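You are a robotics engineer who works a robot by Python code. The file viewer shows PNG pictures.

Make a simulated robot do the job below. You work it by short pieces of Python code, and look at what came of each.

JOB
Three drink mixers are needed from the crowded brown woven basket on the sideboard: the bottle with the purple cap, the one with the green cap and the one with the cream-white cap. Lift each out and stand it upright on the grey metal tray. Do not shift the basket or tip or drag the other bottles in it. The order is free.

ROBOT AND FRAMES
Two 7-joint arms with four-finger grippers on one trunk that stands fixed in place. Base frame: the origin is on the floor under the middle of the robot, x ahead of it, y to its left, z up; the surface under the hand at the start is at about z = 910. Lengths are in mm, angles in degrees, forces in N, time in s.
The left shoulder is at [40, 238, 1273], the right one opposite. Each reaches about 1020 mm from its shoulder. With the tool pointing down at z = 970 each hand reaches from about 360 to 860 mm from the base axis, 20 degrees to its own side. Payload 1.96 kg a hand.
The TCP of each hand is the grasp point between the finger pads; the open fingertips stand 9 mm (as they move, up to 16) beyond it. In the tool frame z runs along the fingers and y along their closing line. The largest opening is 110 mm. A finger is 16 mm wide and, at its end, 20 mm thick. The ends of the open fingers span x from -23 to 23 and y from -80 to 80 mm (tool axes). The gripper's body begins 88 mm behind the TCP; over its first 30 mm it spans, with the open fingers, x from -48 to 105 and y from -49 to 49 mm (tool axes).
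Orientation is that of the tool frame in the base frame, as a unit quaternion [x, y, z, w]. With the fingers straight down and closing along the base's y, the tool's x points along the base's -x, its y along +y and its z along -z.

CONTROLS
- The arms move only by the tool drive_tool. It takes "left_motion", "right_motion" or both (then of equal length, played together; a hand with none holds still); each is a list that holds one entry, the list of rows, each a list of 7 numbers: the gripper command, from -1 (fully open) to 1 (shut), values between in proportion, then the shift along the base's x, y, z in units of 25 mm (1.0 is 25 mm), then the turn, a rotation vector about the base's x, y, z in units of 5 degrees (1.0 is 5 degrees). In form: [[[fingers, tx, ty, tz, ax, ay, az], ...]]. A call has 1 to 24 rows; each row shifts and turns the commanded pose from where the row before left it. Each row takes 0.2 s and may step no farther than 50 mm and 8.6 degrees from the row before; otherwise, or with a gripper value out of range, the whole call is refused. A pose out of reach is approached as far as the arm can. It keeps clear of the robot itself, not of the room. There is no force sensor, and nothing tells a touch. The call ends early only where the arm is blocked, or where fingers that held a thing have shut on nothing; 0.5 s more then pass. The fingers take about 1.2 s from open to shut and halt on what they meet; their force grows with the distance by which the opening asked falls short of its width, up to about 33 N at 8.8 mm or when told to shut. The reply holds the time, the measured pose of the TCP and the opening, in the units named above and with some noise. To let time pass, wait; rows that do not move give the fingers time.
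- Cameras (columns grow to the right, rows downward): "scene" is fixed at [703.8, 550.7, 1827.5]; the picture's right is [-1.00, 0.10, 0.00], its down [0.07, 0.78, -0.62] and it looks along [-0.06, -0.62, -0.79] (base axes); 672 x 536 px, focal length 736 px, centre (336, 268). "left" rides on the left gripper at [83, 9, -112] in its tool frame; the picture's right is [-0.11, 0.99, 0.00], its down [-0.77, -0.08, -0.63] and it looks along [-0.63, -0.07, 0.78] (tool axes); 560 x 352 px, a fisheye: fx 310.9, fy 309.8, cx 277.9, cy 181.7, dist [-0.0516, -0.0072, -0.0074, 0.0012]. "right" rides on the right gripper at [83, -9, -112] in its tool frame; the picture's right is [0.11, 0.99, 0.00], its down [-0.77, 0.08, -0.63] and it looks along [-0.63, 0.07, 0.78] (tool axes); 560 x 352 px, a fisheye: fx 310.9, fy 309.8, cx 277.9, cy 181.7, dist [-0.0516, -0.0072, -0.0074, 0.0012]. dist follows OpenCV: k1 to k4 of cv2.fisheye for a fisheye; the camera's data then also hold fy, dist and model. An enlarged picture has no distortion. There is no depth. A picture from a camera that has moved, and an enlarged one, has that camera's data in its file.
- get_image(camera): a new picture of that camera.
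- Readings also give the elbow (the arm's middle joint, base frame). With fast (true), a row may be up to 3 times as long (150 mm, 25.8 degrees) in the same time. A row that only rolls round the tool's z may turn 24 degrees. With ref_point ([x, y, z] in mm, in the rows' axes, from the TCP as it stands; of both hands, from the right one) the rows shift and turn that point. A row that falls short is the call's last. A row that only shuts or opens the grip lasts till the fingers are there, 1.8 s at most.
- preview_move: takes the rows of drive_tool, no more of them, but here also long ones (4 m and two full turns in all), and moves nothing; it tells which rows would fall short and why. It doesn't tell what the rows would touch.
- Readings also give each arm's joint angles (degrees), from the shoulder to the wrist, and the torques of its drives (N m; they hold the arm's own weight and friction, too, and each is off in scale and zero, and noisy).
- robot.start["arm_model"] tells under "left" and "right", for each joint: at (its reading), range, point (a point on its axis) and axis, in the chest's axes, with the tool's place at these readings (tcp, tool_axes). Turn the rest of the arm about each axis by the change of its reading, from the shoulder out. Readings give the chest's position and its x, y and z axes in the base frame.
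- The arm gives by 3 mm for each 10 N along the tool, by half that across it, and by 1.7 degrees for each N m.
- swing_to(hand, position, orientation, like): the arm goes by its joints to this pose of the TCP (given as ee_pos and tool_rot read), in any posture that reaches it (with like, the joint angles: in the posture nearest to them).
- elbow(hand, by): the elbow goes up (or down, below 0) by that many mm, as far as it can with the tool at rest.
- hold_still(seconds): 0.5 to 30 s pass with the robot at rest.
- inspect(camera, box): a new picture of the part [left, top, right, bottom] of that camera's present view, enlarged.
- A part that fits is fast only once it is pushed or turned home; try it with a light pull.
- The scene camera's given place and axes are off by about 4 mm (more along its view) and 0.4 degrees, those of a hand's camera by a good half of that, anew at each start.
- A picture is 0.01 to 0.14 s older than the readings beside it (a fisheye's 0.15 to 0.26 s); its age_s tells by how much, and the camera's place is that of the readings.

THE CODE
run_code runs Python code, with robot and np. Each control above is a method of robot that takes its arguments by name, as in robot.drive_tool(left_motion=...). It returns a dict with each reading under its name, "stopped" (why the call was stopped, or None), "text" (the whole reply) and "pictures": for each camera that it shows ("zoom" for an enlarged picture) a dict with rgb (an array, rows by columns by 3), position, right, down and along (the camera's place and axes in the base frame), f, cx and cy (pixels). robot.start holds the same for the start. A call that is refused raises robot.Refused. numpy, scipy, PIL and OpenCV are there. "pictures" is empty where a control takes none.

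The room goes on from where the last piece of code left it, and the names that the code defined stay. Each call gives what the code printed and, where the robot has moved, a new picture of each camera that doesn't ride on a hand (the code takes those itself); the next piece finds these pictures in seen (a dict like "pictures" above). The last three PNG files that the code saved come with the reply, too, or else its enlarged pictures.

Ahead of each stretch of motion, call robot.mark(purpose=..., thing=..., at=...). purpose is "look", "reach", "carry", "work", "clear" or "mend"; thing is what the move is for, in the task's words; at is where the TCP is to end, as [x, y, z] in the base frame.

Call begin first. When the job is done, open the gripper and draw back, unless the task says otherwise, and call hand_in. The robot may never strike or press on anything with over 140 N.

Request:
begin()

```text
The code runs in /workdir/runs/start0.
time: 0.0
left_ee_pos: [454.4, 268.2, 1175.7]
left_tool_rot: [-0.04, 0.999, -0.001, 0.0]
left_opening: 109.9
left_joint angles: [102.0, 54.5, -83.0, 124.2, -117.7, 123.9, -147.1]
left_joint torques: [22.61, -3.4, 9.64, -1.46, -0.08, -0.04, 0.02]
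left_elbow: [316.6, 579.3, 1336.2]
right_ee_pos: [506.5, -144.1, 1191.9]
right_tool_rot: [-0.038, 0.999, 0.001, -0.001]
right_opening: 110.2
right_joint angles: [103.1, 35.9, -84.2, 112.6, -116.6, 121.4, -147.7]
right_joint torques: [28.76, -2.88, 9.56, -2.75, -0.07, 0.17, 0.02]
right_elbow: [411.0, -470.2, 1360.7]
chest position: [-0.2, -1.2, 1273.5]
chest axes: [[1.0, 0.0, 0.0], [0.0, 1.0, 0.0], [0.0, 0.0, 1.0]]
at 0 s; pictures: scene
```

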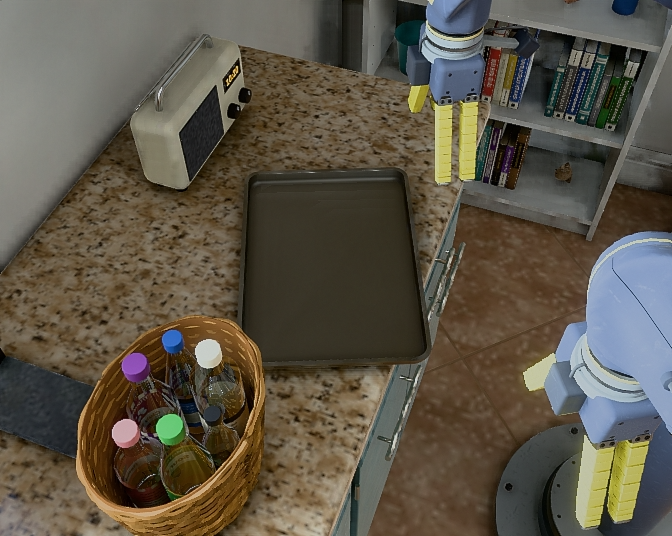

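```python
from PIL import Image
import json
print(robot.start.keys())
for k,v in robot.start.items():
    if k not in('pictures','text'): print(k,v)
sc=robot.start['pictures']['scene']
print({k:v for k,v in sc.items() if k!='rgb'})
z=robot.inspect(camera='scene',box=[60,300,290,536])
zp=z['pictures']['zoom']; print({k:v for k,v in zp.items() if k!='rgb'}, zp['rgb'].shape)
Image.fromarray(zp['rgb']).save('z0.png')
l=robot.get_image(camera='left'); lp=l['pictures']['left']; print({k:v for k,v in lp.items() if k!='rgb'})
Image.fromarray(lp['rgb']).save('l0.png')
r=robot.get_image(camera='right'); rp=r['pictures']['right']
Image.fromarray(rp['rgb']).save('r0.png')
```

```text
dict_keys(['stopped', 'text', 'time', 'left_ee_pos', 'left_tool_rot', 'left_opening', 'left_joint angles', 'left_joint torques', 'left_elbow', 'right_ee_pos', 'right_tool_rot', 'right_opening', 'right_joint angles', 'right_joint torques', 'right_elbow', 'chest position', 'chest axes', 'pictures', 'arm_model'])
stopped None
time 0.0
left_ee_pos [454.4, 268.2, 1175.7]
left_tool_rot [-0.04, 0.999, -0.001, 0.0]
left_opening 109.9
left_joint angles [102.0, 54.5, -83.0, 124.2, -117.7, 123.9, -147.1]
left_joint torques [22.61, -3.4, 9.64, -1.46, -0.08, -0.04, 0.02]
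left_elbow [316.6, 579.3, 1336.2]
right_ee_pos [506.5, -144.1, 1191.9]
right_tool_rot [-0.038, 0.999, 0.001, -0.001]
right_opening 110.2
right_joint angles [103.1, 35.9, -84.2, 112.6, -116.6, 121.4, -147.7]
right_joint torques [28.76, -2.88, 9.56, -2.75, -0.07, 0.17, 0.02]
right_elbow [411.0, -470.2, 1360.7]
chest position [-0.2, -1.2, 1273.5]
chest axes [[1.0, 0.0, 0.0], [0.0, 1.0, 0.0], [0.0, 0.0, 1.0]]
arm_model {'left': {'at': [102.02, 54.47, -82.97, 124.22, -117.72, 123.94, -147.12], 'range': [[-66.0, 170.0], [-23.0, 147.0], [-147.0, 147.0], [2.0, 144.0], [-164.0, 164.0], [-164.0, 164.0], [-172.0, 172.0]], 'point': [[40.0, 161.1, 0.0], [40.0, 238.3, 0.0], [115.5, 346.4, 16.1], [316.8, 579.4, 63.1], [380.9, 488.2, 90.5], [453.9, 269.9, 130.2], [453.9, 269.8, 75.2]], 'axis': [[0.0, -1.0, 0.0], [-0.2083, 0.0, 0.9781], [-0.5684, -0.8138, -0.1211], [0.3042, -0.0711, -0.95], [-0.3125, 0.9346, -0.17], [0.411, 0.7633, 0.4984], [0.0007, 0.0019, 1.0]], 'slides': [False, False, False, False, False, False, False], 'tcp': [453.7, 269.5, -97.7], 'tool_axes': [[-0.9968, -0.0796, 0.0009], [-0.0796, 0.9968, -0.0018], [-0.0007, -0.0019, -1.0]]}, 'right': {'at': [103.09, 35.93, -84.24, 112.55, -116.59, 121.43, -147.73], 'range': [[-66.0, 170.0], [-23.0, 147.0], [-147.0, 147.0], [2.0, 144.0], [-164.0, 164.0], [-164.0, 164.0], [-172.0, 172.0]], 'point': [[40.0, -161.1, 0.0], [40.0, -238.3, 0.0], [144.7, -316.2, 24.3], [407.1, -471.3, 88.7], [460.3, -372.5, 112.9], [507.4, -146.2, 146.0], [507.4, -146.1, 91.0]], 'axis': [[0.0, -1.0, 0.0], [0.2264, 0.0, -0.974], [0.7887, -0.5868, 0.1833], [-0.2826, -0.0812, 0.9558], [0.2018, 0.9691, 0.142], [-0.5157, 0.6966, -0.4988], [-0.0009, 0.0014, -1.0]], 'slides': [False, False, False, False, False, False, False], 'tcp': [507.2, -145.9, -81.8], 'tool_axes':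 [[-0.9972, -0.0742, 0.0008], [-0.0742, 0.9972, 0.0014], [-0.0009, 0.0014, -1.0]]}}
{'position': array([ 703.8,  550.7, 1827.5]), 'right': array([-0.9955,  0.0952,  0.    ]), 'down': array([ 0.0748,  0.7816, -0.6193]), 'along': array([-0.059 , -0.6165, -0.7851]), 'f': 736.3, 'cx': 336.0, 'cy': 268.0, 'age_s': 0.048}
{'position': array([ 703.8,  550.7, 1827.5]), 'right': array([-0.9955,  0.0952,  0.    ]), 'down': array([ 0.0748,  0.7816, -0.6193]), 'along': array([-0.059 , -0.6165, -0.7851]), 'f': 1672.3, 'cx': 701.7, 'cy': -72.7, 'age_s': 0.048} (536, 672, 3)
{'position': array([ 370.3,  271.8, 1287. ]), 'right': array([ 0.0267,  0.9996, -0.0015]), 'down': array([ 0.777 , -0.0198,  0.6291]), 'along': array([ 0.6289, -0.018 , -0.7773]), 'f': 310.9, 'cx': 277.9, 'cy': 181.7, 'fy': 309.8, 'dist': array([-0.0516, -0.0072, -0.0074,  0.0012]), 'model': 'fisheye', 'age_s': 0.214}
at 0 s; pictures: z0.png, l0.png, r0.png
```

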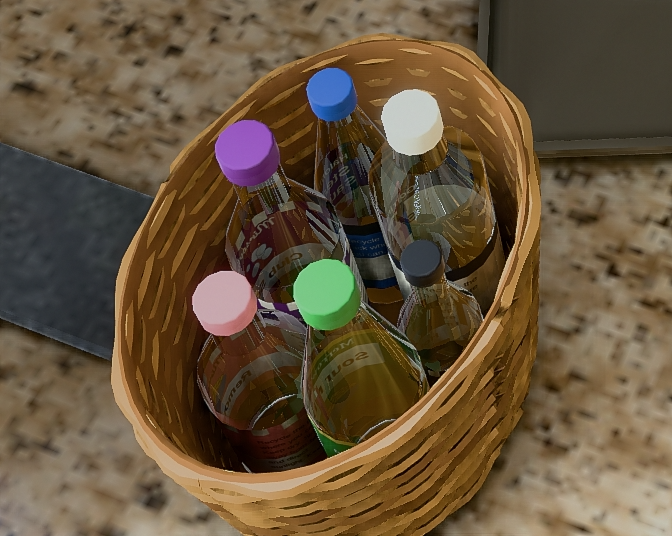

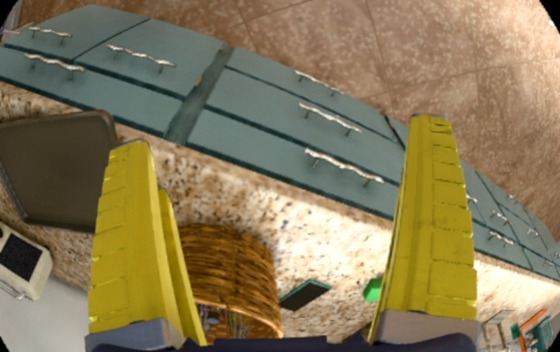

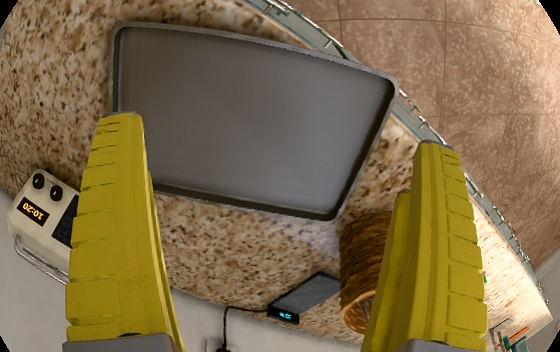

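```python
import cv2
from scipy.spatial.transform import Rotation as Rot
def ray(p,u,v):
    if p.get('model')=='fisheye':
        K=np.array([[p['f'],0,p['cx']],[0,p['fy'],p['cy']],[0,0,1]])
        x,y=cv2.fisheye.undistortPoints(np.array([[[u,v]]],float),K,np.array(p['dist']))[0,0]
    else:
        x,y=(u-p['cx'])/p['f'],(v-p['cy'])/p['f']
    d=np.array(p['along'])+x*np.array(p['right'])+y*np.array(p['down'])
    return np.array(p['position'],float),d/np.linalg.norm(d)
def onz(p,u,v,z):
    o,d=ray(p,u,v); return o+d*(z-o[2])/d[2]
def proj(p,X):
    d=np.array(X,float)-p['position']
    x,y,z=d@p['right'],d@p['down'],d@p['along']
    if p.get('model')=='fisheye':
        r=np.hypot(x,y); th=np.arctan2(r,z); k=p['dist']
        td=th*(1+k[0]*th**2+k[1]*th**4+k[2]*th**6+k[3]*th**8)
        return np.array([p['cx']+p['f']*td*x/r,p['cy']+p['fy']*td*y/r]).T
    return np.array([p['cx']+p['f']*x/z,p['cy']+p['f']*y/z]).T
def tri(rays):
    A=np.zeros((3,3));b=np.zeros(3)
    for o,d in rays:
        M=np.eye(3)-np.outer(d,d);A+=M;b+=M@o
    X=np.linalg.solve(A,b)
    return X,[np.linalg.norm(np.cross(X-o,d)) for o,d in rays]
np.set_printoptions(precision=1,suppress=True)
print('tray')
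for uv in [(247,172),(404,167),(431,360),(238,366)]:
    print(onz(sc,*uv,930))
for uv in [(116,22),(398,80),(336,221)]:
    print(onz(rp,*uv,930))
print(tri([ray(sc,403,169),ray(rp,116,25)]))
print(tri([ray(sc,428,358),ray(rp,397,81)]))
caps={'purple':(246,146,62),'blue':(330,90,50),'white':(411,115,61),'pink':(224,297,64),'green':(325,286,65),'black':(421,258,44)}
for k,(u,v,w) in caps.items():
    for zz in (1050,1100,1150):
        X=onz(zp,u,v,zz); dep=(X-zp['position'])@zp['along']
        print(k,X,round(w*dep/zp['f'],1))
z1=robot.inspect(camera='scene',box=[100,320,240,460]); zp1=z1['pictures']['zoom']; Image.fromarray(zp1['rgb']).save('z1.png')
z2=robot.inspect(camera='left',box=[160,210,320,352]); zp2=z2['pictures']['zoom']; Image.fromarray(zp2['rgb']).save('z2.png')
z3=robot.inspect(camera='right',box=[260,190,440,352]); zp3=z3['pictures']['zoom']; Image.fromarray(zp3['rgb']).save('z3.png')
```

```text
tray
[ 769.5 -379.4  930. ]
[ 497.2 -365.7  930. ]
[518.5  23.6 930. ]
[790.1   7.4 930. ]
[ 496.2 -362.1  930. ]
[521.3  18.7 930. ]
[791.8   9.9 930. ]
(array([ 500. , -361.2,  930.4]), [np.float64(0.5568502479090812), np.float64(0.5568502479091723)])
(array([522.7,  18.8, 928.7]), [np.float64(0.8756725012492473), np.float64(0.8756725012491772)])
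purple [ 903.1   65.7 1050. ] 33.3
purple [ 890.3   96.9 1100. ] 31.1
purple [ 877.5  128.1 1150. ] 29.0
blue [ 859.7   34.2 1050. ] 27.5
blue [ 849.7   67.4 1100. ] 25.7
blue [ 839.7  100.6 1150. ] 24.0
white [ 815.2   54.6 1050. ] 33.2
white [ 808.    86.5 1100. ] 31.0
white [ 800.9  118.4 1150. ] 28.9
pink [ 907.8  153.6 1050. ] 32.3
pink [ 894.7  179.1 1100. ] 30.2
pink [ 881.6  204.7 1150. ] 28.1
green [ 857.4  152.4 1050. ] 32.9
green [ 847.5  178.  1100. ] 30.8
green [ 837.6  203.6 1150. ] 28.7
black [ 809.1  141.3 1050. ] 22.5
black [ 802.3  167.6 1100. ] 21.1
black [ 795.5  193.9 1150. ] 19.6
at 0 s; pictures: z1.png, z2.png, z3.png
```

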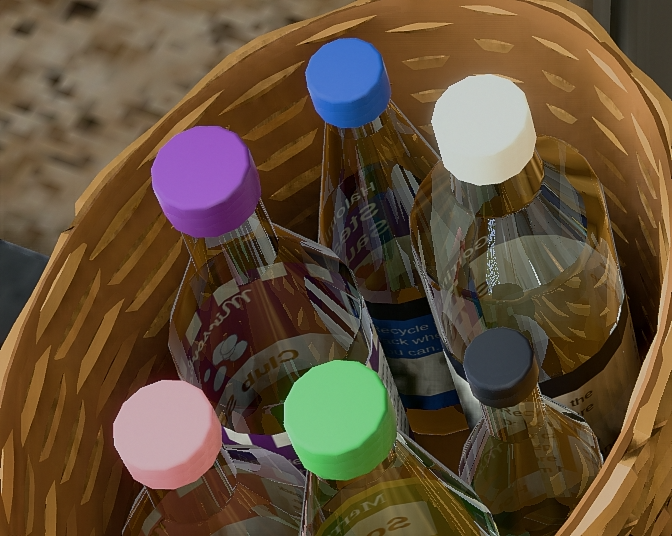

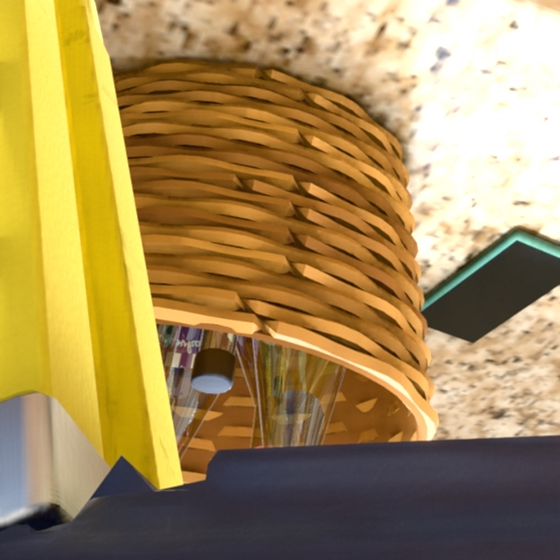

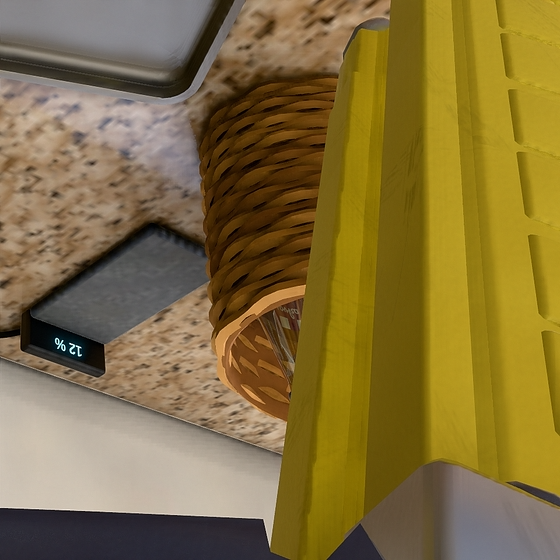

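```python
print(tri([ray(zp2,212,383),ray(zp1,501,358)]))
a=robot.inspect(camera='scene',box=[380,0,560,200])['pictures']['zoom']; Image.fromarray(a['rgb']).save('a.png')
b=robot.inspect(camera='scene',box=[500,310,672,536])['pictures']['zoom']; Image.fromarray(b['rgb']).save('b.png')
c=robot.inspect(camera='right',box=[40,80,520,352])['pictures']['zoom']; Image.fromarray(c['rgb']).save('c.png')
```

```text
(array([ 803.2,  161.2, 1087.9]), [np.float64(0.03280261318548843), np.float64(0.0328026131854245)])
at 0 s; pictures: a.png, b.png, c.png
```

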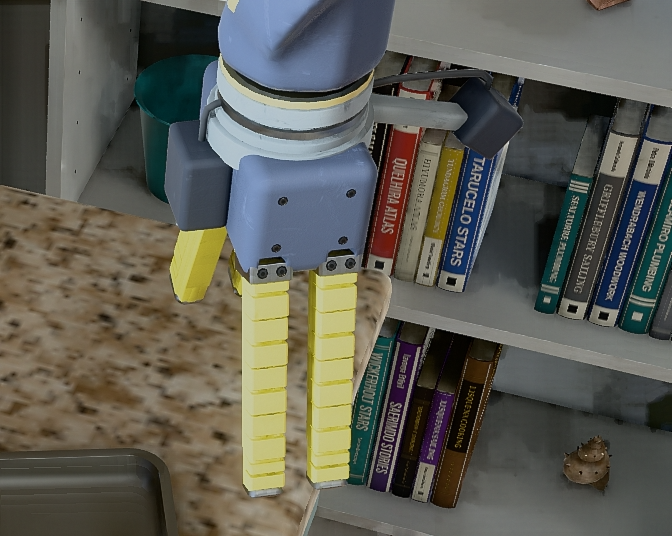

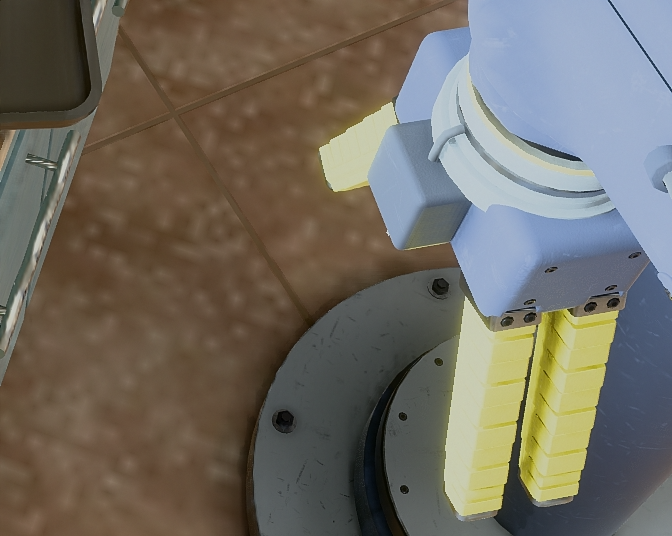

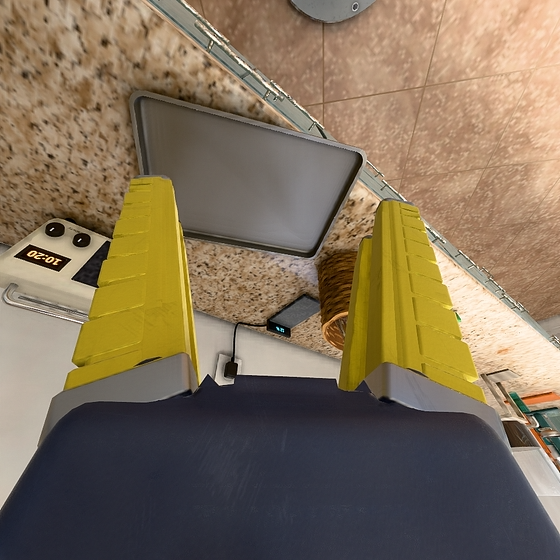

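```python
cap_uv={'purple':(136,367),'blue':(173,342),'white':(208,354),'pink':(126,433),'green':(171,429),'black':(213,416)}
SZ={}
for k,(u,v) in cap_uv.items():
    SZ[k]=robot.inspect(camera='scene',box=[u-56,v-45,u+56,v+45])['pictures']['zoom']
ref_basket=robot.inspect(camera='scene',box=[60,300,290,536])['pictures']['zoom']
Image.fromarray(np.vstack([np.hstack([SZ[k]['rgb'][100:436,168:504] for k in ks]) for ks in (['purple','blue','white'],['pink','green','black'])])).save('caps.png')

def Rtool(tilt,az):
    R0=Rot.from_matrix(np.array([[-1,0,0],[0,1,0],[0,0,-1.]]))
    return Rot.from_euler('z',az,degrees=True)*Rot.from_euler('y',-tilt,degrees=True)*R0
print(Rtool(30,0).as_matrix()*100)
def g_of(op): return float(np.clip(1-2*op/110,-1,1))
P0=np.array(robot.start['left_ee_pos']);R0=Rot.from_quat(robot.start['left_tool_rot'])
def mkrows(poses,P,R):
    rows=[]
    for p,r,g in poses:
        d=(np.array(p)-P)/25; w=(r*R.inv()).as_rotvec(degrees=True)/5
        rows.append([float(g)]+[float(x) for x in d]+[float(x) for x in w]); P,R=np.array(p,float),r
    return rows
for name,xy,az in [('white',(802,112),-10),('green',(840,198),-3),('purple',(880,122),-8)]:
    for t in (10,15,20,25,30,35):
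        R=Rtool(t,az)
        poses=[((xy[0]-40,xy[1],1260),R,0),((*xy,1135),R,0),((*xy,1340),R,0)]
        try:
            o=robot.preview_move(left_motion=[mkrows(poses,P0,R0)])
            print(name,t,o['text'][:300].replace('\n',' | '))
        except robot.Refused as e: print(name,t,'ref',e)
```

```text
[[-86.6   0.   50. ]
 [  0.  100.    0. ]
 [-50.    0.  -86.6]]
white 10 left hand would fall short: row 1, 2, 3 (row 1: joint 7 at its end (1 is at the shoulder); short by 46.0 mm and 2.0 degrees; another posture of the arm reaches the last pose)
white 15 left hand would fall short: row 2, 3 (row 2: joint 7 at its end (1 is at the shoulder); short by 122.0 mm and 1.0 degrees; another posture of the arm reaches the last pose)
white 20 left hand would fall short: row 3 (row 3: joint 7 at its end (1 is at the shoulder); short by 109.0 mm and 0.0 degrees; another posture of the arm reaches the last pose)
white 25 left hand would fall short: row 3 (row 3: joint 7 at its end (1 is at the shoulder); short by 41.0 mm and 0.0 degrees; another posture of the arm reaches the last pose)
white 30 every row is in reach
white 35 every row is in reach
green 10 left hand would fall short: row 1, 2, 3 (row 1: joint 7 at its end (1 is at the shoulder); short by 68.0 mm and 3.0 degrees; no clear posture reaches the last pose from here; it does with the tool turned by [-2.0, -30.0, 0.0] degrees about the base axes)
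green 15 left hand would fall short: row 1, 2, 3 (row 1: joint 7 at its end (1 is at the shoulder); short by 43.0 mm and 2.0 degrees; no clear posture reaches the last pose from here; it does with the tool turned by [19.0, -22.0, 5.0] degrees about the base axes)
green 20 left hand would fall short: row 3 (row 3: joint 7 at its end (1 is at the shoulder); short by 169.0 mm and 0.0 degrees; another posture of the arm reaches the last pose)
green 25 left hand would fall short: row 3 (row 3: joint 7 at its end (1 is at the shoulder); short by 93.0 mm and 0.0 degrees; another posture of the arm reaches the last pose)
green 30 left hand would fall short: row 3 (row 3: joint 7 at its end (1 is at the shoulder); short by 25.0 mm and 0.0 degrees; another posture of the arm reaches the last pose)
green 35 every row is in reach
purple 10 left hand would fall short: row 1, 2, 3 (row 1: joint 7 at its end (1 is at the shoulder); short by 120.0 mm and 5.0 degrees; no clear posture reaches the last pose from here)
purple 15 left hand would fall short: row 1, 2, 3 (row 1: joint 7 at its end (1 is at the shoulder); short by 85.0 mm and 4.0 degrees; no clear posture reaches the last pose from here; it does with the tool turned by [-4.0, -30.0, 0.0] degrees about the base axes)
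purple 20 left hand would fall short: row 1, 2, 3 (row 1: joint 7 at its end (1 is at the shoulder); short by 58.0 mm and 4.0 degrees; no clear posture reaches the last pose from here; it does with the tool turned by [-4.0, -30.0, 0.0] degrees about the base axes)
purple 25 left hand would fall short: row 1, 2, 3 (row 1: joint 7 at its end (1 is at the shoulder); short by 13.0 mm and 1.0 degrees; no clear posture reaches the last pose from here; it does with the tool turned by [16.0, -24.0, 9.0] degrees about the base axes)
purple 30 left hand would fall short: row 3 (row 3: joint 7 at its end (1 is at the shoulder); short by 128.0 mm and 0.0 degrees; another posture of the arm reaches the last pose)
purple 35 left hand would fall short: row 3 (row 3: joint 7 at its end (1 is at the shoulder); short by 47.0 mm and 0.0 degrees; another posture of the arm reaches the last pose)
at 0 s; pictures: scene, caps.png
```

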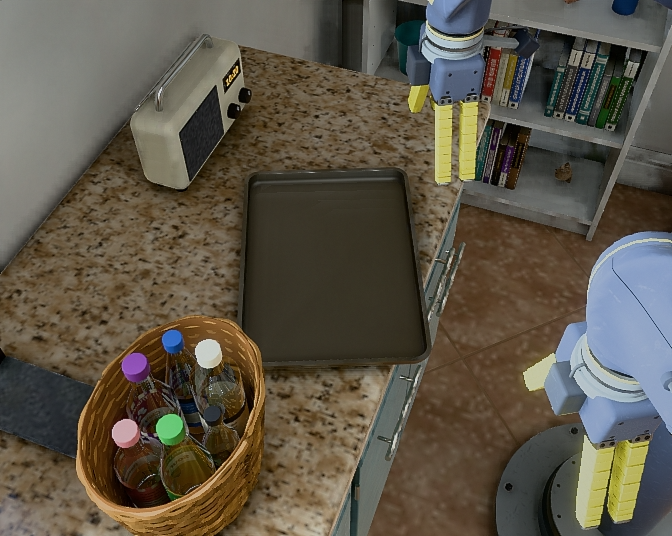

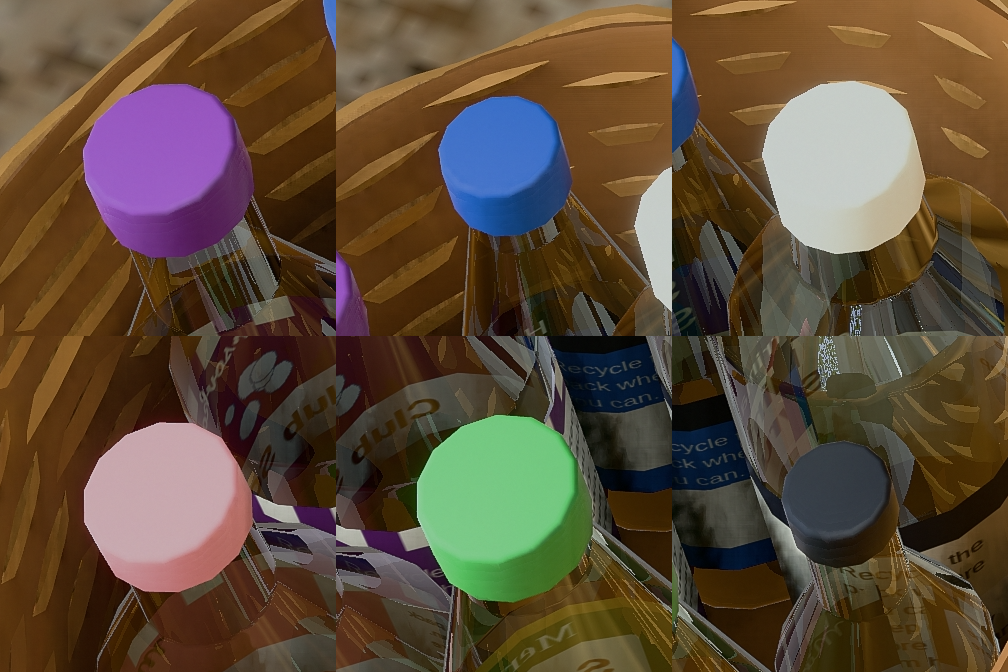

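```python
from scipy.optimize import least_squares
AM=robot.start['arm_model']; CH=np.array(robot.start['chest position'])
def fk(q,hand='left'):
    m=AM[hand]; R=np.eye(3); t=np.zeros(3); pts=[]
    for i in range(7):
        a=np.array(m['axis'][i]);a=a/np.linalg.norm(a);p=np.array(m['point'][i])
        pts.append(R@p+t+CH)
        Ri=Rot.from_rotvec(a*np.radians(q[i]-m['at'][i])).as_matrix()
        t=t+R@(p-Ri@p); R=R@Ri
    T=np.array(m['tool_axes']).T
    return R@np.array(m['tcp'])+t+CH, Rot.from_matrix(R@T), pts
def ik(P,R,q0,hand='left',ez=None):
    rg=np.array(AM[hand]['range'])
    def f(q):
        p,r,pts=fk(q,hand)
        e=[p-P,3*(r*R.inv()).as_rotvec(degrees=True),0.01*(q-q0)]
        if ez is not None: e.append([0.02*(pts[3][2]-ez)])
        return np.concatenate(e)
    s=least_squares(f,np.clip(q0,rg[:,0]+1,rg[:,1]-1),bounds=(rg[:,0],rg[:,1]))
    return s.x,np.linalg.norm(s.fun[:6]),fk(s.x,hand)[2][3]
q0=np.array(robot.start['left_joint angles'])
flip=Rot.from_euler('z',180,degrees=True)
for name,xy,az in [('white',(802,112),-10),('green',(840,198),-3),('purple',(880,122),-8)]:
    for t in (25,35,45):
      for da in (-25,0,25):
        R=Rtool(t,az+da)
        q,e,el=ik(np.array([*xy,1135]),R,q0); q2,e2,el2=ik(np.array([*xy,1340]),R,q)
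        poses=[((xy[0]-40,xy[1],1260),R,0),((*xy,1135),R,0),((*xy,1340),R,0)]
        o=robot.preview_move(left_motion=[mkrows(poses,P0,R0)])
        print(name,t,da,q,round(e,1),'|',q2,round(e2,1),el2,o['text'][:110].replace('left hand would fall short','').replace('(1 is at the shoulder)',''))
```

```text
white 25 -25 [ 112.8   21.  -124.    76.8  -90.    52.2 -172. ] 23.5 | [ 125.8   21.3 -118.2   74.3  -90.    64.1 -172. ] 52.6 [ 392.1  370.5 1508. ] : row 1, 2, 3 (row 1: joint 7 at its end ; short by 96.0 mm an
white 25 0 [  93.9   21.6  -86.3   71.4 -131.7   91.8 -166.2] 0.0 | [ 124.    14.1 -117.8   59.2  -90.1   82.  -172. ] 8.3 [ 410.3  316.2 1504.6] : row 3 (row 3: joint 7 at its end ; short by 41.0 mm and 0.0 
white 25 25 [  95.8   17.   -90.    68.5 -139.5  100.7 -143.9] 0.0 | [ 112.5   10.6  -90.7   51.4 -132.4  112.7 -162.5] 0.0 [ 447.6  286.3 1441.6] every row is in reach
white 35 -25 [ 111.3   24.9 -122.    79.5  -90.1   44.1 -172. ] 7.2 | [ 124.6   24.4 -116.3   76.8  -90.    57.4 -172. ] 33.8 [ 389.9  393.1 1497.2] : row 1, 2, 3 (row 1: joint 7 at its end ; short by 36.0 mm an
white 35 0 [  91.3   25.5  -84.8   81.1 -140.    85.1 -156.1] 0.0 | [ 108.3   20.8  -82.9   68.3 -130.4   97.5 -171.2] 0.0 [ 442.5  363.5 1410.7] every row is in reach
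white 35 25 [  94.7   19.3  -90.6   77.5 -149.7   98.5 -135.1] 0.0 | [ 111.2   14.8  -88.9   64.3 -140.5  108.4 -151.9] 0.0 [ 446.4  317.9 1431.8] every row is in reach
white 45 -25 [  94.    33.   -93.3   84.1 -116.5   54.2 -172. ] 0.0 | [ 122.8   27.9 -114.2   79.4  -90.    49.8 -172. ] 16.4 [ 387.7  417.4 1481.8] : row 3 (row 3: joint 7 at its end ; short by 120.0 mm and 0.0
white 45 0 [  88.1   28.6  -83.5   88.8 -150.4   79.8 -146.9] 0.0 | [ 105.1   24.9  -80.2   78.8 -138.2   91.  -161.4] 0.0 [ 439.1  393.8 1387.5] every row is in reach
white 45 25 [  93.4   20.8  -92.    84.6 -161.2   98.1 -127.6] 0.0 | [ 109.7   17.6  -88.3   74.3 -150.1  106.  -143.6] 0.0 [ 446.2  339.3 1419.7] every row is in reach
green 25 -25 [ 112.2   24.7 -126.4   71.5  -90.    51.6 -172. ] 30.5 | [ 125.6   24.2 -122.5   69.3  -90.    62.6 -172. ] 59.0 [ 387.7  393.5 1500.4] : row 1, 2, 3 (row 1: joint 7 at its end ; short by 119.0 mm a
green 25 0 [  94.    24.3  -86.6   62.5 -130.4   90.3 -170.3] 0.0 | [ 123.    16.9 -121.9   53.5  -90.1   80.3 -172. ] 16.5 [ 411.1  339.3 1494.1] : row 3 (row 3: joint 7 at its end ; short by 93.0 mm and 0.0 
green 25 25 [  95.7   19.6  -90.7   59.1 -138.2   98.5 -147.7] 0.0 | [ 111.7   11.   -92.6   38.1 -132.9  111.1 -168.7] 0.0 [ 449.7  288.9 1435.4] every row is in reach
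green 35 -25 [ 110.8   28.4 -124.2   74.1  -90.1   43.7 -172. ] 13.7 | [ 124.6   27.3 -120.6   71.7  -90.    56.1 -172. ] 39.7 [ 383.8  414.7 1490.4] : row 1, 2, 3 (row 1: joint 7 at its end ; short by 68.0 mm an
green 35 0 [  91.4   28.8  -84.9   73.5 -138.2   83.  -159.1] 0.0 | [ 112.3   23.2  -93.7   59.6 -121.    90.2 -172. ] 0.0 [ 428.8  381.3 1431. ] every row is in reach
green 35 25 [  94.6   22.6  -91.    69.3 -148.1   95.7 -137.8] 0.0 | [ 110.8   16.8  -90.8   54.7 -140.5  106.1 -155.7] 0.0 [ 445.   333.6 1426.6] every row is in reach
green 45 -25 [ 103.    34.7 -110.6   77.  -100.8   42.1 -172. ] 0.1 | [ 123.1   30.7 -118.3   74.3  -90.    48.7 -172. ] 22.0 [ 379.8  437.9 1476.1] : row 1, 3 (row 1: joint 7 at its end ; short by 3.0 mm and 0.
green 45 0 [  88.3   32.2  -83.5   81.9 -148.3   77.  -149. ] 0.0 | [ 105.3   28.   -81.7   71.4 -137.7   89.1 -164.4] 0.0 [ 430.3  415.7 1385.6] every row is in reach
green 45 25 [  93.1   24.5  -92.1   77.1 -159.5   94.7 -129.4] 0.0 | [ 109.3   20.4  -90.    66.2 -149.8  103.2 -146.2] 0.0 [ 442.2  360.7 1414.1] every row is in reach
purple 25 -25 [ 108.7   16.2 -124.4   62.9  -90.    49.5 -172. ] 44.4 | [ 121.5   16.4 -120.    61.4  -90.    59.3 -172. ] 71.8 [ 417.3  334.7 1485.4] : row 1, 2, 3 (row 1: joint 7 at its end ; short by 160.0 mm a
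purple 25 0 [ 105.1    9.5 -120.1   46.   -90.3   68.4 -172. ] 3.3 | [ 119.1    8.9 -119.3   44.7  -90.    76.5 -172. ] 32.5 [ 433.6  276.9 1474.2] : row 1, 2, 3 (row 1: joint 7 at its end ; short by 13.0 mm an
purple 25 25 [  95.4    6.   -90.8   38.4 -133.5   93.1 -156.9] 0.0 | [ 114.8   -3.8 -126.6   18.5  -90.4   93.9 -172. ] 13.8 [ 447.3  181.2 1440.2] : row 3 (row 3: joint 7 at its end ; short by 63.0 mm and 0.0 
purple 35 -25 [ 107.3   19.4 -121.9   65.2  -90.    42.2 -172. ] 27.0 | [ 120.4   19.1 -117.8   63.5  -90.    53.3 -172. ] 52.1 [ 416.7  354.2 1476.4] : row 1, 2, 3 (row 1: joint 7 at its end ; short by 111.0 mm a
purple 35 0 [  91.6   17.7  -84.7   58.8 -134.    78.7 -166. ] 0.0 | [ 119.1   10.3 -118.7   46.9  -90.1   71.2 -172. ] 8.8 [ 432.4  288.1 1474. ] : row 3 (row 3: joint 7 at its end ; short by 47.0 mm and 0.0 
purple 35 25 [  94.2   11.2  -91.    53.5 -143.6   89.4 -143.5] 0.0 | [ 109.3    2.6  -89.4   32.2 -136.8   99.5 -164.8] 0.0 [ 458.3  224.4 1420.7] every row is in reach
purple 45 -25 [ 105.1   23.  -119.1   67.6  -90.1   33.7 -172. ] 11.6 | [ 118.7   22.1 -115.4   65.8  -90.    46.4 -172. ] 33.9 [ 416.   375.8 1463.7] : row 1, 2, 3 (row 1: joint 7 at its end ; short by 52.0 mm an
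purple 45 0 [  88.6   21.9  -83.5   69.1 -143.8   71.8 -154.2] 0.0 | [ 104.8   17.2  -81.2   57.1 -133.8   83.8 -170.2] 0.0 [ 456.7  336.4 1388.7] every row is in reach
purple 45 25 [  92.7   14.2  -91.8   63.4 -155.2   87.5 -133. ] 0.0 | [ 107.9    9.2  -88.9   50.3 -145.9   95.9 -150.9] 0.0 [ 460.2  275.5 1410.3] every row is in reach
at 0 s; pictures: scene
```

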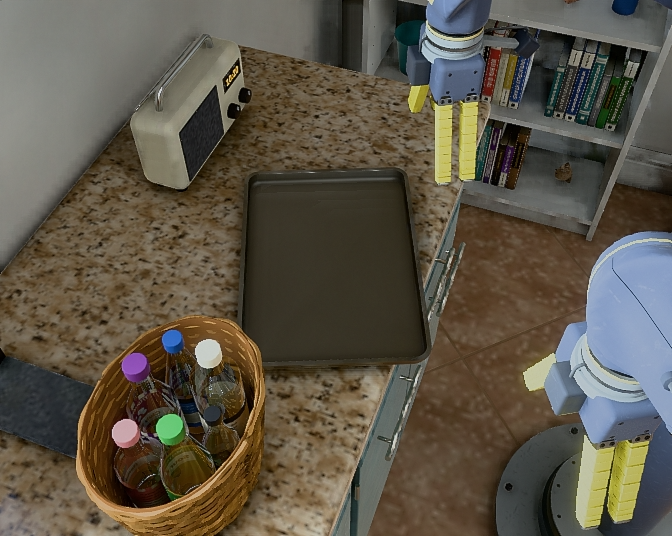

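```python
from scipy.spatial.transform import Slerp
S={'left':dict(P=P0.copy(),R=R0,g=-1.0),
   'right':dict(P=np.array(robot.start['right_ee_pos']),R=Rot.from_quat(robot.start['right_tool_rot']),g=-1.0)}
def prof(n,ramp=3,rampe=None):
    rampe=rampe or ramp
    v=np.array([min(1,(i+0.7)/ramp,(n-i-0.3)/rampe) for i in range(n)]); return np.cumsum(v)/v.sum()
def path(hand,pts,R=None,g=None,n=10,rad=40,ramp=3,rampe=None,rspan=(0,1),gspan=(0,1)):
    s=S[hand]; W=[s['P']]+[np.array(p,float) for p in pts]; D=[W[0]]
    for i in range(1,len(W)-1):
        a,b,c=W[i-1],W[i],W[i+1]
        r=min(rad,np.linalg.norm(b-a)/2,np.linalg.norm(c-b)/2)
        p=b+(a-b)/np.linalg.norm(a-b)*r;q=b+(c-b)/np.linalg.norm(c-b)*r
        D+=[(1-t)**2*p+2*t*(1-t)*b+t*t*q for t in np.linspace(0,1,15)]
    D=np.array(D+[W[-1]]);L=np.r_[0,np.cumsum(np.linalg.norm(np.diff(D,axis=0),axis=1)+1e-9)];L/=L[-1]
    R=s['R'] if R is None else R; g=s['g'] if g is None else g
    sl=Slerp([0,1],Rot.concatenate([s['R'],R]))
    sp=lambda u,ab: float(np.clip((u-ab[0])/(ab[1]-ab[0]),0,1))
    return [(np.array([np.interp(u,L,D[:,k]) for k in range(3)]),sl(sp(u,rspan)),s['g']+(g-s['g'])*sp(u,gspan)) for u in prof(n,ramp,rampe)]
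def show(o):
    print('t',o['time'],'stopped',o['stopped'])
    print(' L',o['left_ee_pos'],'cmd',S['left']['P'],'rot err',(Rot.from_quat(o['left_tool_rot'])*S['left']['R'].inv()).as_rotvec(degrees=True),'open',o['left_opening'])
    print(' q',o['left_joint angles'],'tau',o['left_joint torques'])
def go(preview=False,**k):
    a={h+'_motion':[mkrows(p,S[h]['P'],S[h]['R'])] for h,p in k.items()}
    t=robot.preview_move(**a)['text']
    if preview: print(t); return
    assert 'every row is in reach' in t and 'short' not in t,t
    o=robot.drive_tool(**a)
    for h,p in k.items(): S[h].update(P=p[-1][0],R=p[-1][1],g=p[-1][2])
    show(o); return o
pl=path('left',[(778,186,1272)],Rtool(25,20),g_of(56),n=11)
pr=path('right',[(450,-370,1192)],n=11)
robot.mark(purpose='reach',thing='bottle with the green cap',at=[838,203,1142])
o=go(left=pl,right=pr)
print(o['pictures'].keys())
L1=robot.get_image(camera='left')['pictures']['left']; Image.fromarray(L1['rgb']).resize((1120,704),Image.LANCZOS).save('l1.png')
```

```text
t 2.7 stopped None
 L [776.8, 187.2, 1273.4] cmd [ 778.  186. 1272.] rot err [-0.2  0.3 -0.1] open 56.8
 q [107.5, 23.3, -89.6, 70.0, -136.9, 112.7, -151.8] tau [35.92, -0.9, 10.14, -0.67, -0.64, -0.42, 0.05]
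dict_keys([])
at 3 s; pictures: scene, l1.png
```

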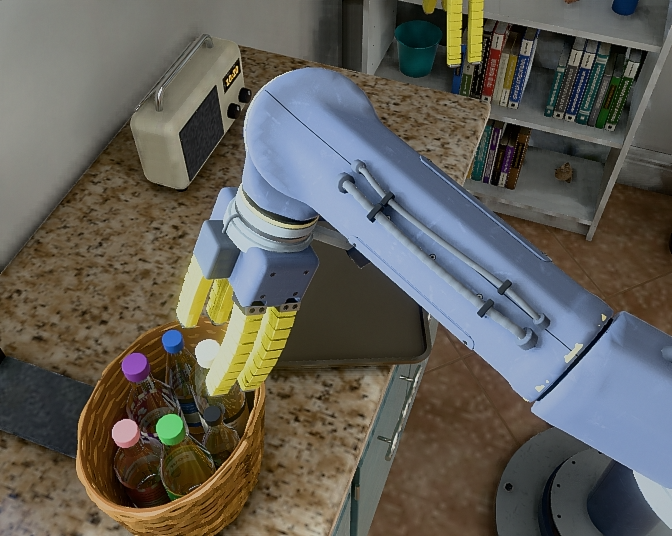

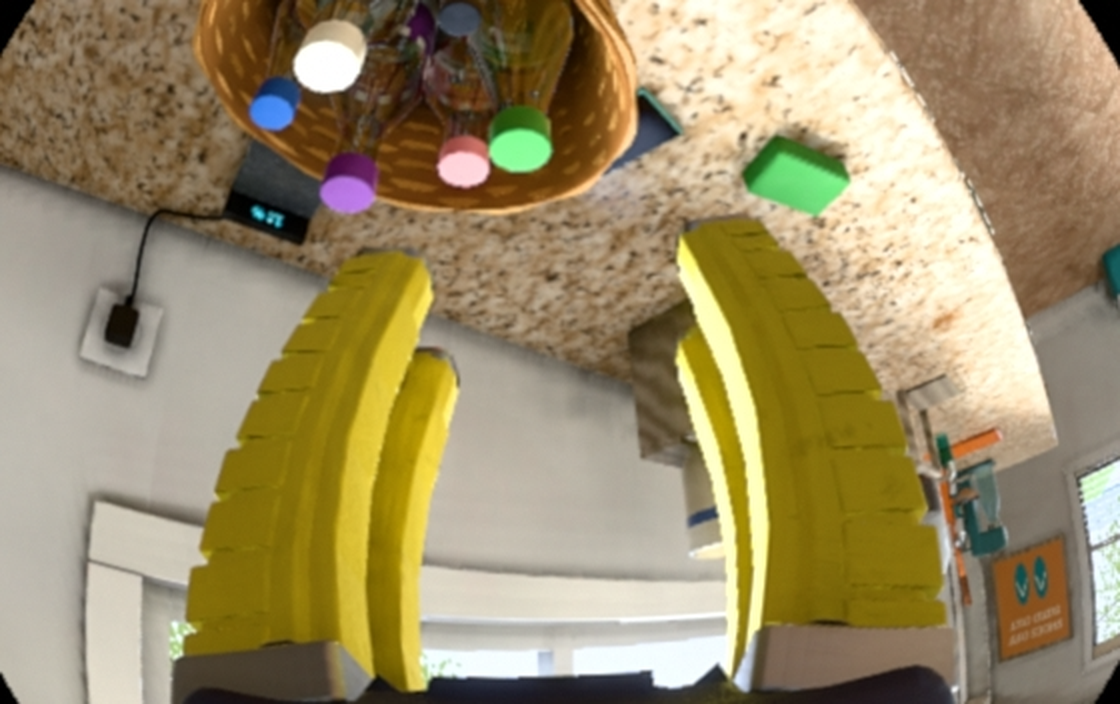

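```python
luv={'purple':(174,91),'blue':(137,52),'white':(165,28),'pink':(231,80),'green':(260,69),'black':(230,8)}
LZ={}
for k,(u,v) in luv.items():
    v=max(v,30)
    LZ[k]=robot.inspect(camera='left',box=[u-30,v-30,u+30,v+30])['pictures']['zoom']
print(LZ['green']['rgb'].shape,LZ['green']['f'])
Image.fromarray(np.vstack([np.hstack([LZ[k]['rgb'] for k in ks]) for ks in (['purple','blue','white'],['pink','green','black'])])).save('lcaps.png')
for k in luv:
    print(k,tri([ray(L1,*luv[k]),ray(sc,*cap_uv[k])]))
F1=robot.inspect(camera='scene',box=[150,250,330,410])['pictures']['zoom']; Image.fromarray(F1['rgb']).save('f1.png')
F2=robot.inspect(camera='left',box=[150,80,410,300])['pictures']['zoom']; Image.fromarray(F2['rgb']).save('f2.png')
```

```text
(560, 560, 3) 2089.0
purple (array([ 882.1,  118.4, 1131. ]), [np.float64(1.3216264203461396), np.float64(1.3216264203460109)])
blue (array([ 846.6,   78.6, 1114.6]), [np.float64(1.5540559090359638), np.float64(1.554055909035965)])
white (array([ 804.1,  110.2, 1132.6]), [np.float64(1.3739117571534047), np.float64(1.3739117571533317)])
pink (array([ 897.7,  175.7, 1091.9]), [np.float64(2.1426582697409486), np.float64(2.142658269741132)])
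green (array([ 841.6,  195.8, 1130.7]), [np.float64(1.7401108793669824), np.float64(1.7401108793669955)])
black (array([ 805.6,  161.3, 1086.7]), [np.float64(2.933009591731074), np.float64(2.933009591730964)])
at 3 s; pictures: lcaps.png, f1.png, f2.png
```

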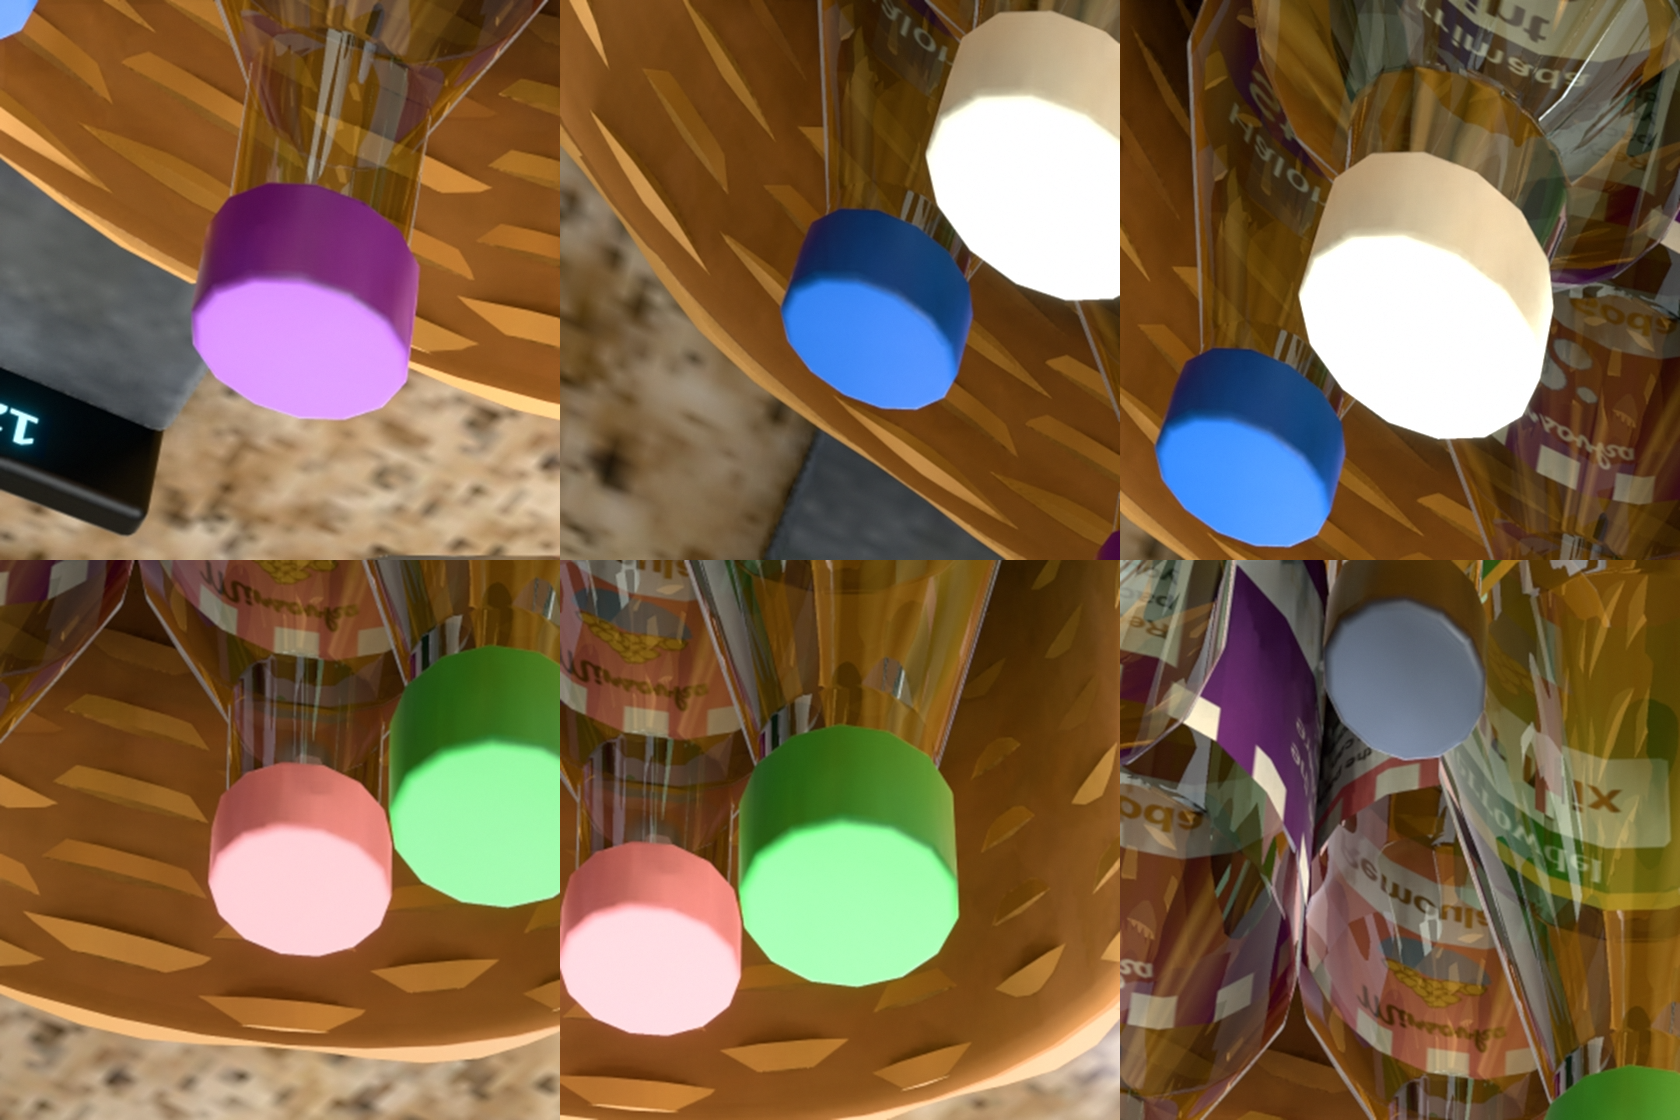

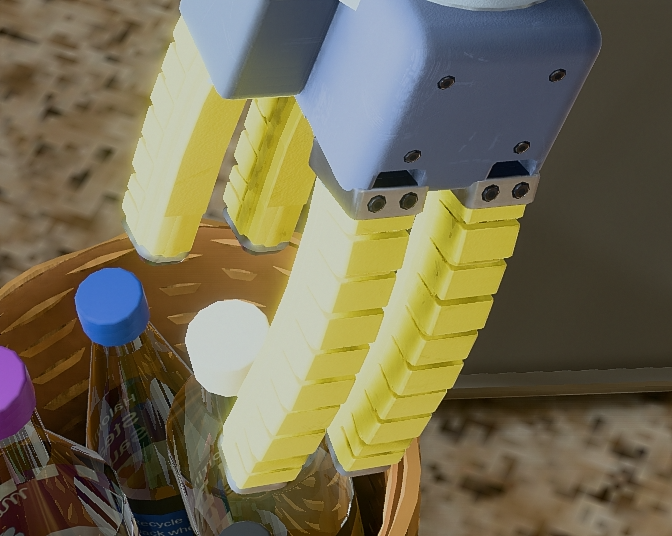

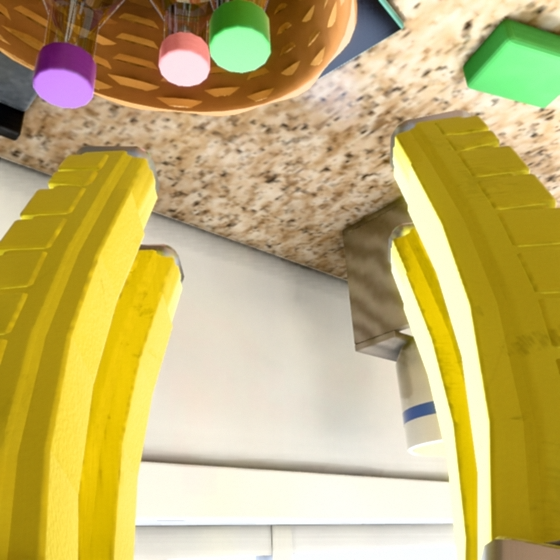

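```python
def capmask(p,k,seed):
    hsv=cv2.cvtColor(cv2.GaussianBlur(p['rgb'],(3,3),0),cv2.COLOR_RGB2HSV).astype(int);h,s,v=hsv[...,0],hsv[...,1],hsv[...,2]
    m={'purple':(h>130)&(h<160)&(s>70)&(v>70),'green':(h>48)&(h<75)&(s>60)&(v>70),'blue':(h>100)&(h<118)&(s>110)&(v>60),
       'pink':((h>168)|(h<8))&(s>30)&(v>150),'white':(v>170)&(s<125)}[k].astype(np.uint8)
    m=cv2.morphologyEx(m,cv2.MORPH_OPEN,cv2.getStructuringElement(cv2.MORPH_ELLIPSE,(21,21)))
    n,lab=cv2.connectedComponents(m); l=lab[int(seed[1]),int(seed[0])]; assert l>0
    c=max(cv2.findContours((lab==l).astype(np.uint8),cv2.RETR_EXTERNAL,cv2.CHAIN_APPROX_NONE)[0],key=len)
    return c[::4,0].astype(float)+0.5
from scipy.spatial import ConvexHull
def cylpts(x,n=48):
    a=np.linspace(0,2*np.pi,n,endpoint=False)
    return np.vstack([np.c_[x[0]+x[3]*np.cos(a),x[1]+x[3]*np.sin(a),np.full(n,zz)] for zz in (x[2],x[2]-x[4])])
def silres(p,c,x):
    H=ConvexHull(proj(p,cylpts(x))).equations
    return (c@H[:,:2].T+H[:,2]).max(1)*((np.array(x[:3])-p['position'])@p['along'])/p['f']
CAP={};CT={}
for k in ['purple','green','white','blue','pink']:
    X=tri([ray(L1,*luv[k]),ray(sc,*cap_uv[k])])[0]
    CT[k]=[(p,capmask(p,k,proj(p,X))) for p in (SZ[k],LZ[k])]
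    nrm=np.cross(X-sc['position'],X-L1['position']);nrm/=np.linalg.norm(nrm)
    def f(x):
        xs=x[:5].copy(); xs[:3]+=nrm*x[5]
        return np.r_[silres(*CT[k][0],xs),silres(*CT[k][1],x[:5])]
    s=least_squares(f,[X[0],X[1],X[2]+8,14.5,16,0],loss='soft_l1',f_scale=0.3)
    CAP[k]=s.x[:5]; print(k,s.x,round(np.std(s.fun),2),nrm*10)
# finger profile in the tool frame
Pm=np.array(o['left_ee_pos']);Rm=Rot.from_quat(o['left_tool_rot'])
def toolcam(p):
    q=dict(p); a=np.array([-0.63,-0.07,0.78]);
    for k in('right','down','along'): q[k]=Rm.inv().apply(p[k])
    q['position']=Rm.inv().apply(p['position']-Pm); return q
tc=toolcam(F2); print(tc['position'],tc['right']*100,tc['down']*100,tc['along']*100)
def rect(tc,x,s=8):
    ys=np.arange(-65,65,1/s);zs=np.arange(25,-45,-1/s);Y,Z=np.meshgrid(ys,zs)
    uv=proj(tc,np.c_[np.full(Y.size,x),Y.ravel(),Z.ravel()]).reshape(*Y.shape,2).astype(np.float32)-0.5
    im=cv2.remap(tc['rgb'],uv[...,0],uv[...,1],cv2.INTER_CUBIC)
    for y in range(-60,61,10):
        cv2.line(im,((y+65)*s,0),((y+65)*s,im.shape[0]),(0,0,255),1);cv2.putText(im,str(y),((y+65)*s+2,12),0,0.45,(0,0,0))
    for zz in range(-40,21,10):
        cv2.line(im,(0,(25-zz)*s),(im.shape[1],(25-zz)*s),(0,0,255),1);cv2.putText(im,str(zz),(65*s+2,(25-zz)*s-2),0,0.45,(0,0,0))
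    return im
Image.fromarray(np.vstack([rect(tc,23),rect(tc,-7)])).save('prof.png')
```

```text
purple [ 882.5  118.4 1140.3   13.4   15.3   -2.8] 0.4 [ 4.  -7.3  5.6]
green [ 843.5  194.9 1139.2   13.4   10.    -4.3] 1.56 [ 6.4 -6.2  4.4]
white [ 803.9  110.  1142.4   13.4   15.2   -2.8] 0.48 [ 5.1 -6.9  5.1]
blue [ 846.7   78.2 1122.3   11.    13.8   -2.2] 0.36 [ 3.7 -7.4  5.6]
pink [ 898.3  175.8 1100.8   13.6   12.1   -4.3] 0.44 [ 5.6 -6.7  4.9]
[  84.5    9.4 -110.8] [-10.9  99.4  -0.2] [-77.3  -8.6 -62.9] [-62.5  -6.7  77.8]
at 3 s; pictures: prof.png
```

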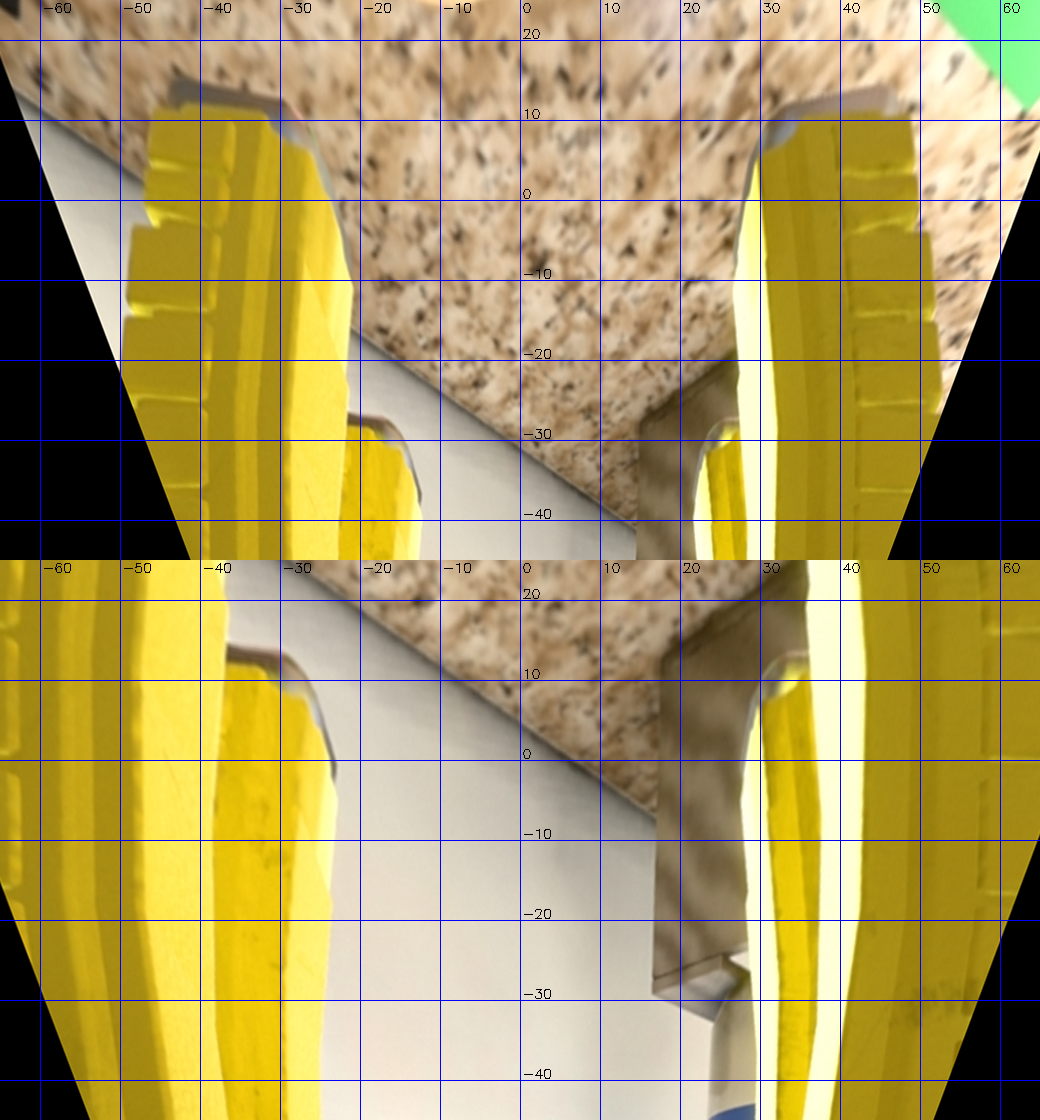

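```python
def overlay_fingers(p,P,R,half,sc_=2):
    im=cv2.resize(p['rgb'],None,fx=sc_,fy=sc_,interpolation=cv2.INTER_CUBIC)
    for sx in(1,-1):
        for sy in(1,-1):
            for xx in (7,23):
                pr_=[(half+1,-10),(half,6),(half+4,12),(half+18,13),(half+21,-3)]
                uv=proj(p,P+R.apply([[sx*xx,sy*y,z] for y,z in pr_]))*sc_
                cv2.polylines(im,[np.round(uv).astype(np.int32)],False,(255,0,0),1,cv2.LINE_AA)
            for y,z in [(half+4,12),(half+18,13)]:
                uv=proj(p,P+R.apply([[sx*7,sy*y,z],[sx*23,sy*y,z]]))*sc_
                cv2.polylines(im,[np.round(uv).astype(np.int32)],False,(0,0,255),1,cv2.LINE_AA)
    return im
rs=[robot.get_image(camera='left') for i in range(6)]
print(rs[0].keys())
for r in rs: print(r.get('left_ee_pos'),r['pictures']['left']['position'],r['pictures']['left']['along']*1000)
print([LZ[k]['position'] for k in LZ])
F1=robot.inspect(camera='scene',box=[160,295,290,405])['pictures']['zoom']
Image.fromarray(overlay_fingers(F1,Pm,Rm,28.4)).save('ov.png')
# green cap by hand-picked outline
g_l=np.array([(843,724),(790,733),(755,760),(741,800),(740,895),(760,945),(803,977),(857,986),(907,976),(945,950),(959,910),(954,795),(935,760),(893,733)],float)-(560,560)
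g_s=np.array([(492,415),(460,424),(430,452),(417,490),(421,530),(432,560),(452,586),(487,601),(525,600),(562,583),(587,550),(592,510),(584,470),(565,440),(530,418)],float)-(336,336)+(168,100)
nrm=np.array([.64,-.62,.44])
def f(x):
    xs=x[:5].copy(); xs[:3]+=nrm*x[5]
    return np.r_[silres(SZ['green'],g_s,xs),silres(LZ['green'],g_l,x[:5])]
s=least_squares(f,[841,196,1140,13.7,15,0]);print(s.x,np.std(s.fun)); CAP['green']=s.x[:5]
```

```text
dict_keys(['stopped', 'text', 'taken', 'pictures'])
None [ 657.9  154.3 1338.9] [ 861.8  240.4 -446.6]
None [ 657.9  154.3 1338.9] [ 861.8  240.4 -446.6]
None [ 657.9  154.3 1338.9] [ 861.8  240.4 -446.6]
None [ 657.9  154.3 1338.9] [ 861.8  240.4 -446.6]
None [ 657.9  154.3 1338.9] [ 861.8  240.4 -446.6]
None [ 657.9  154.3 1338.9] [ 861.8  240.4 -446.6]
[array([ 657.9,  154.3, 1338.9]), array([ 657.9,  154.3, 1338.9]), array([ 657.9,  154.3, 1338.9]), array([ 657.9,  154.3, 1338.9]), array([ 657.9,  154.3, 1338.9]), array([ 657.9,  154.3, 1338.9])]
[ 843.   195.1 1139.3   14.    15.2   -4.1] 0.2864861667448681
at 3 s; pictures: ov.png
```

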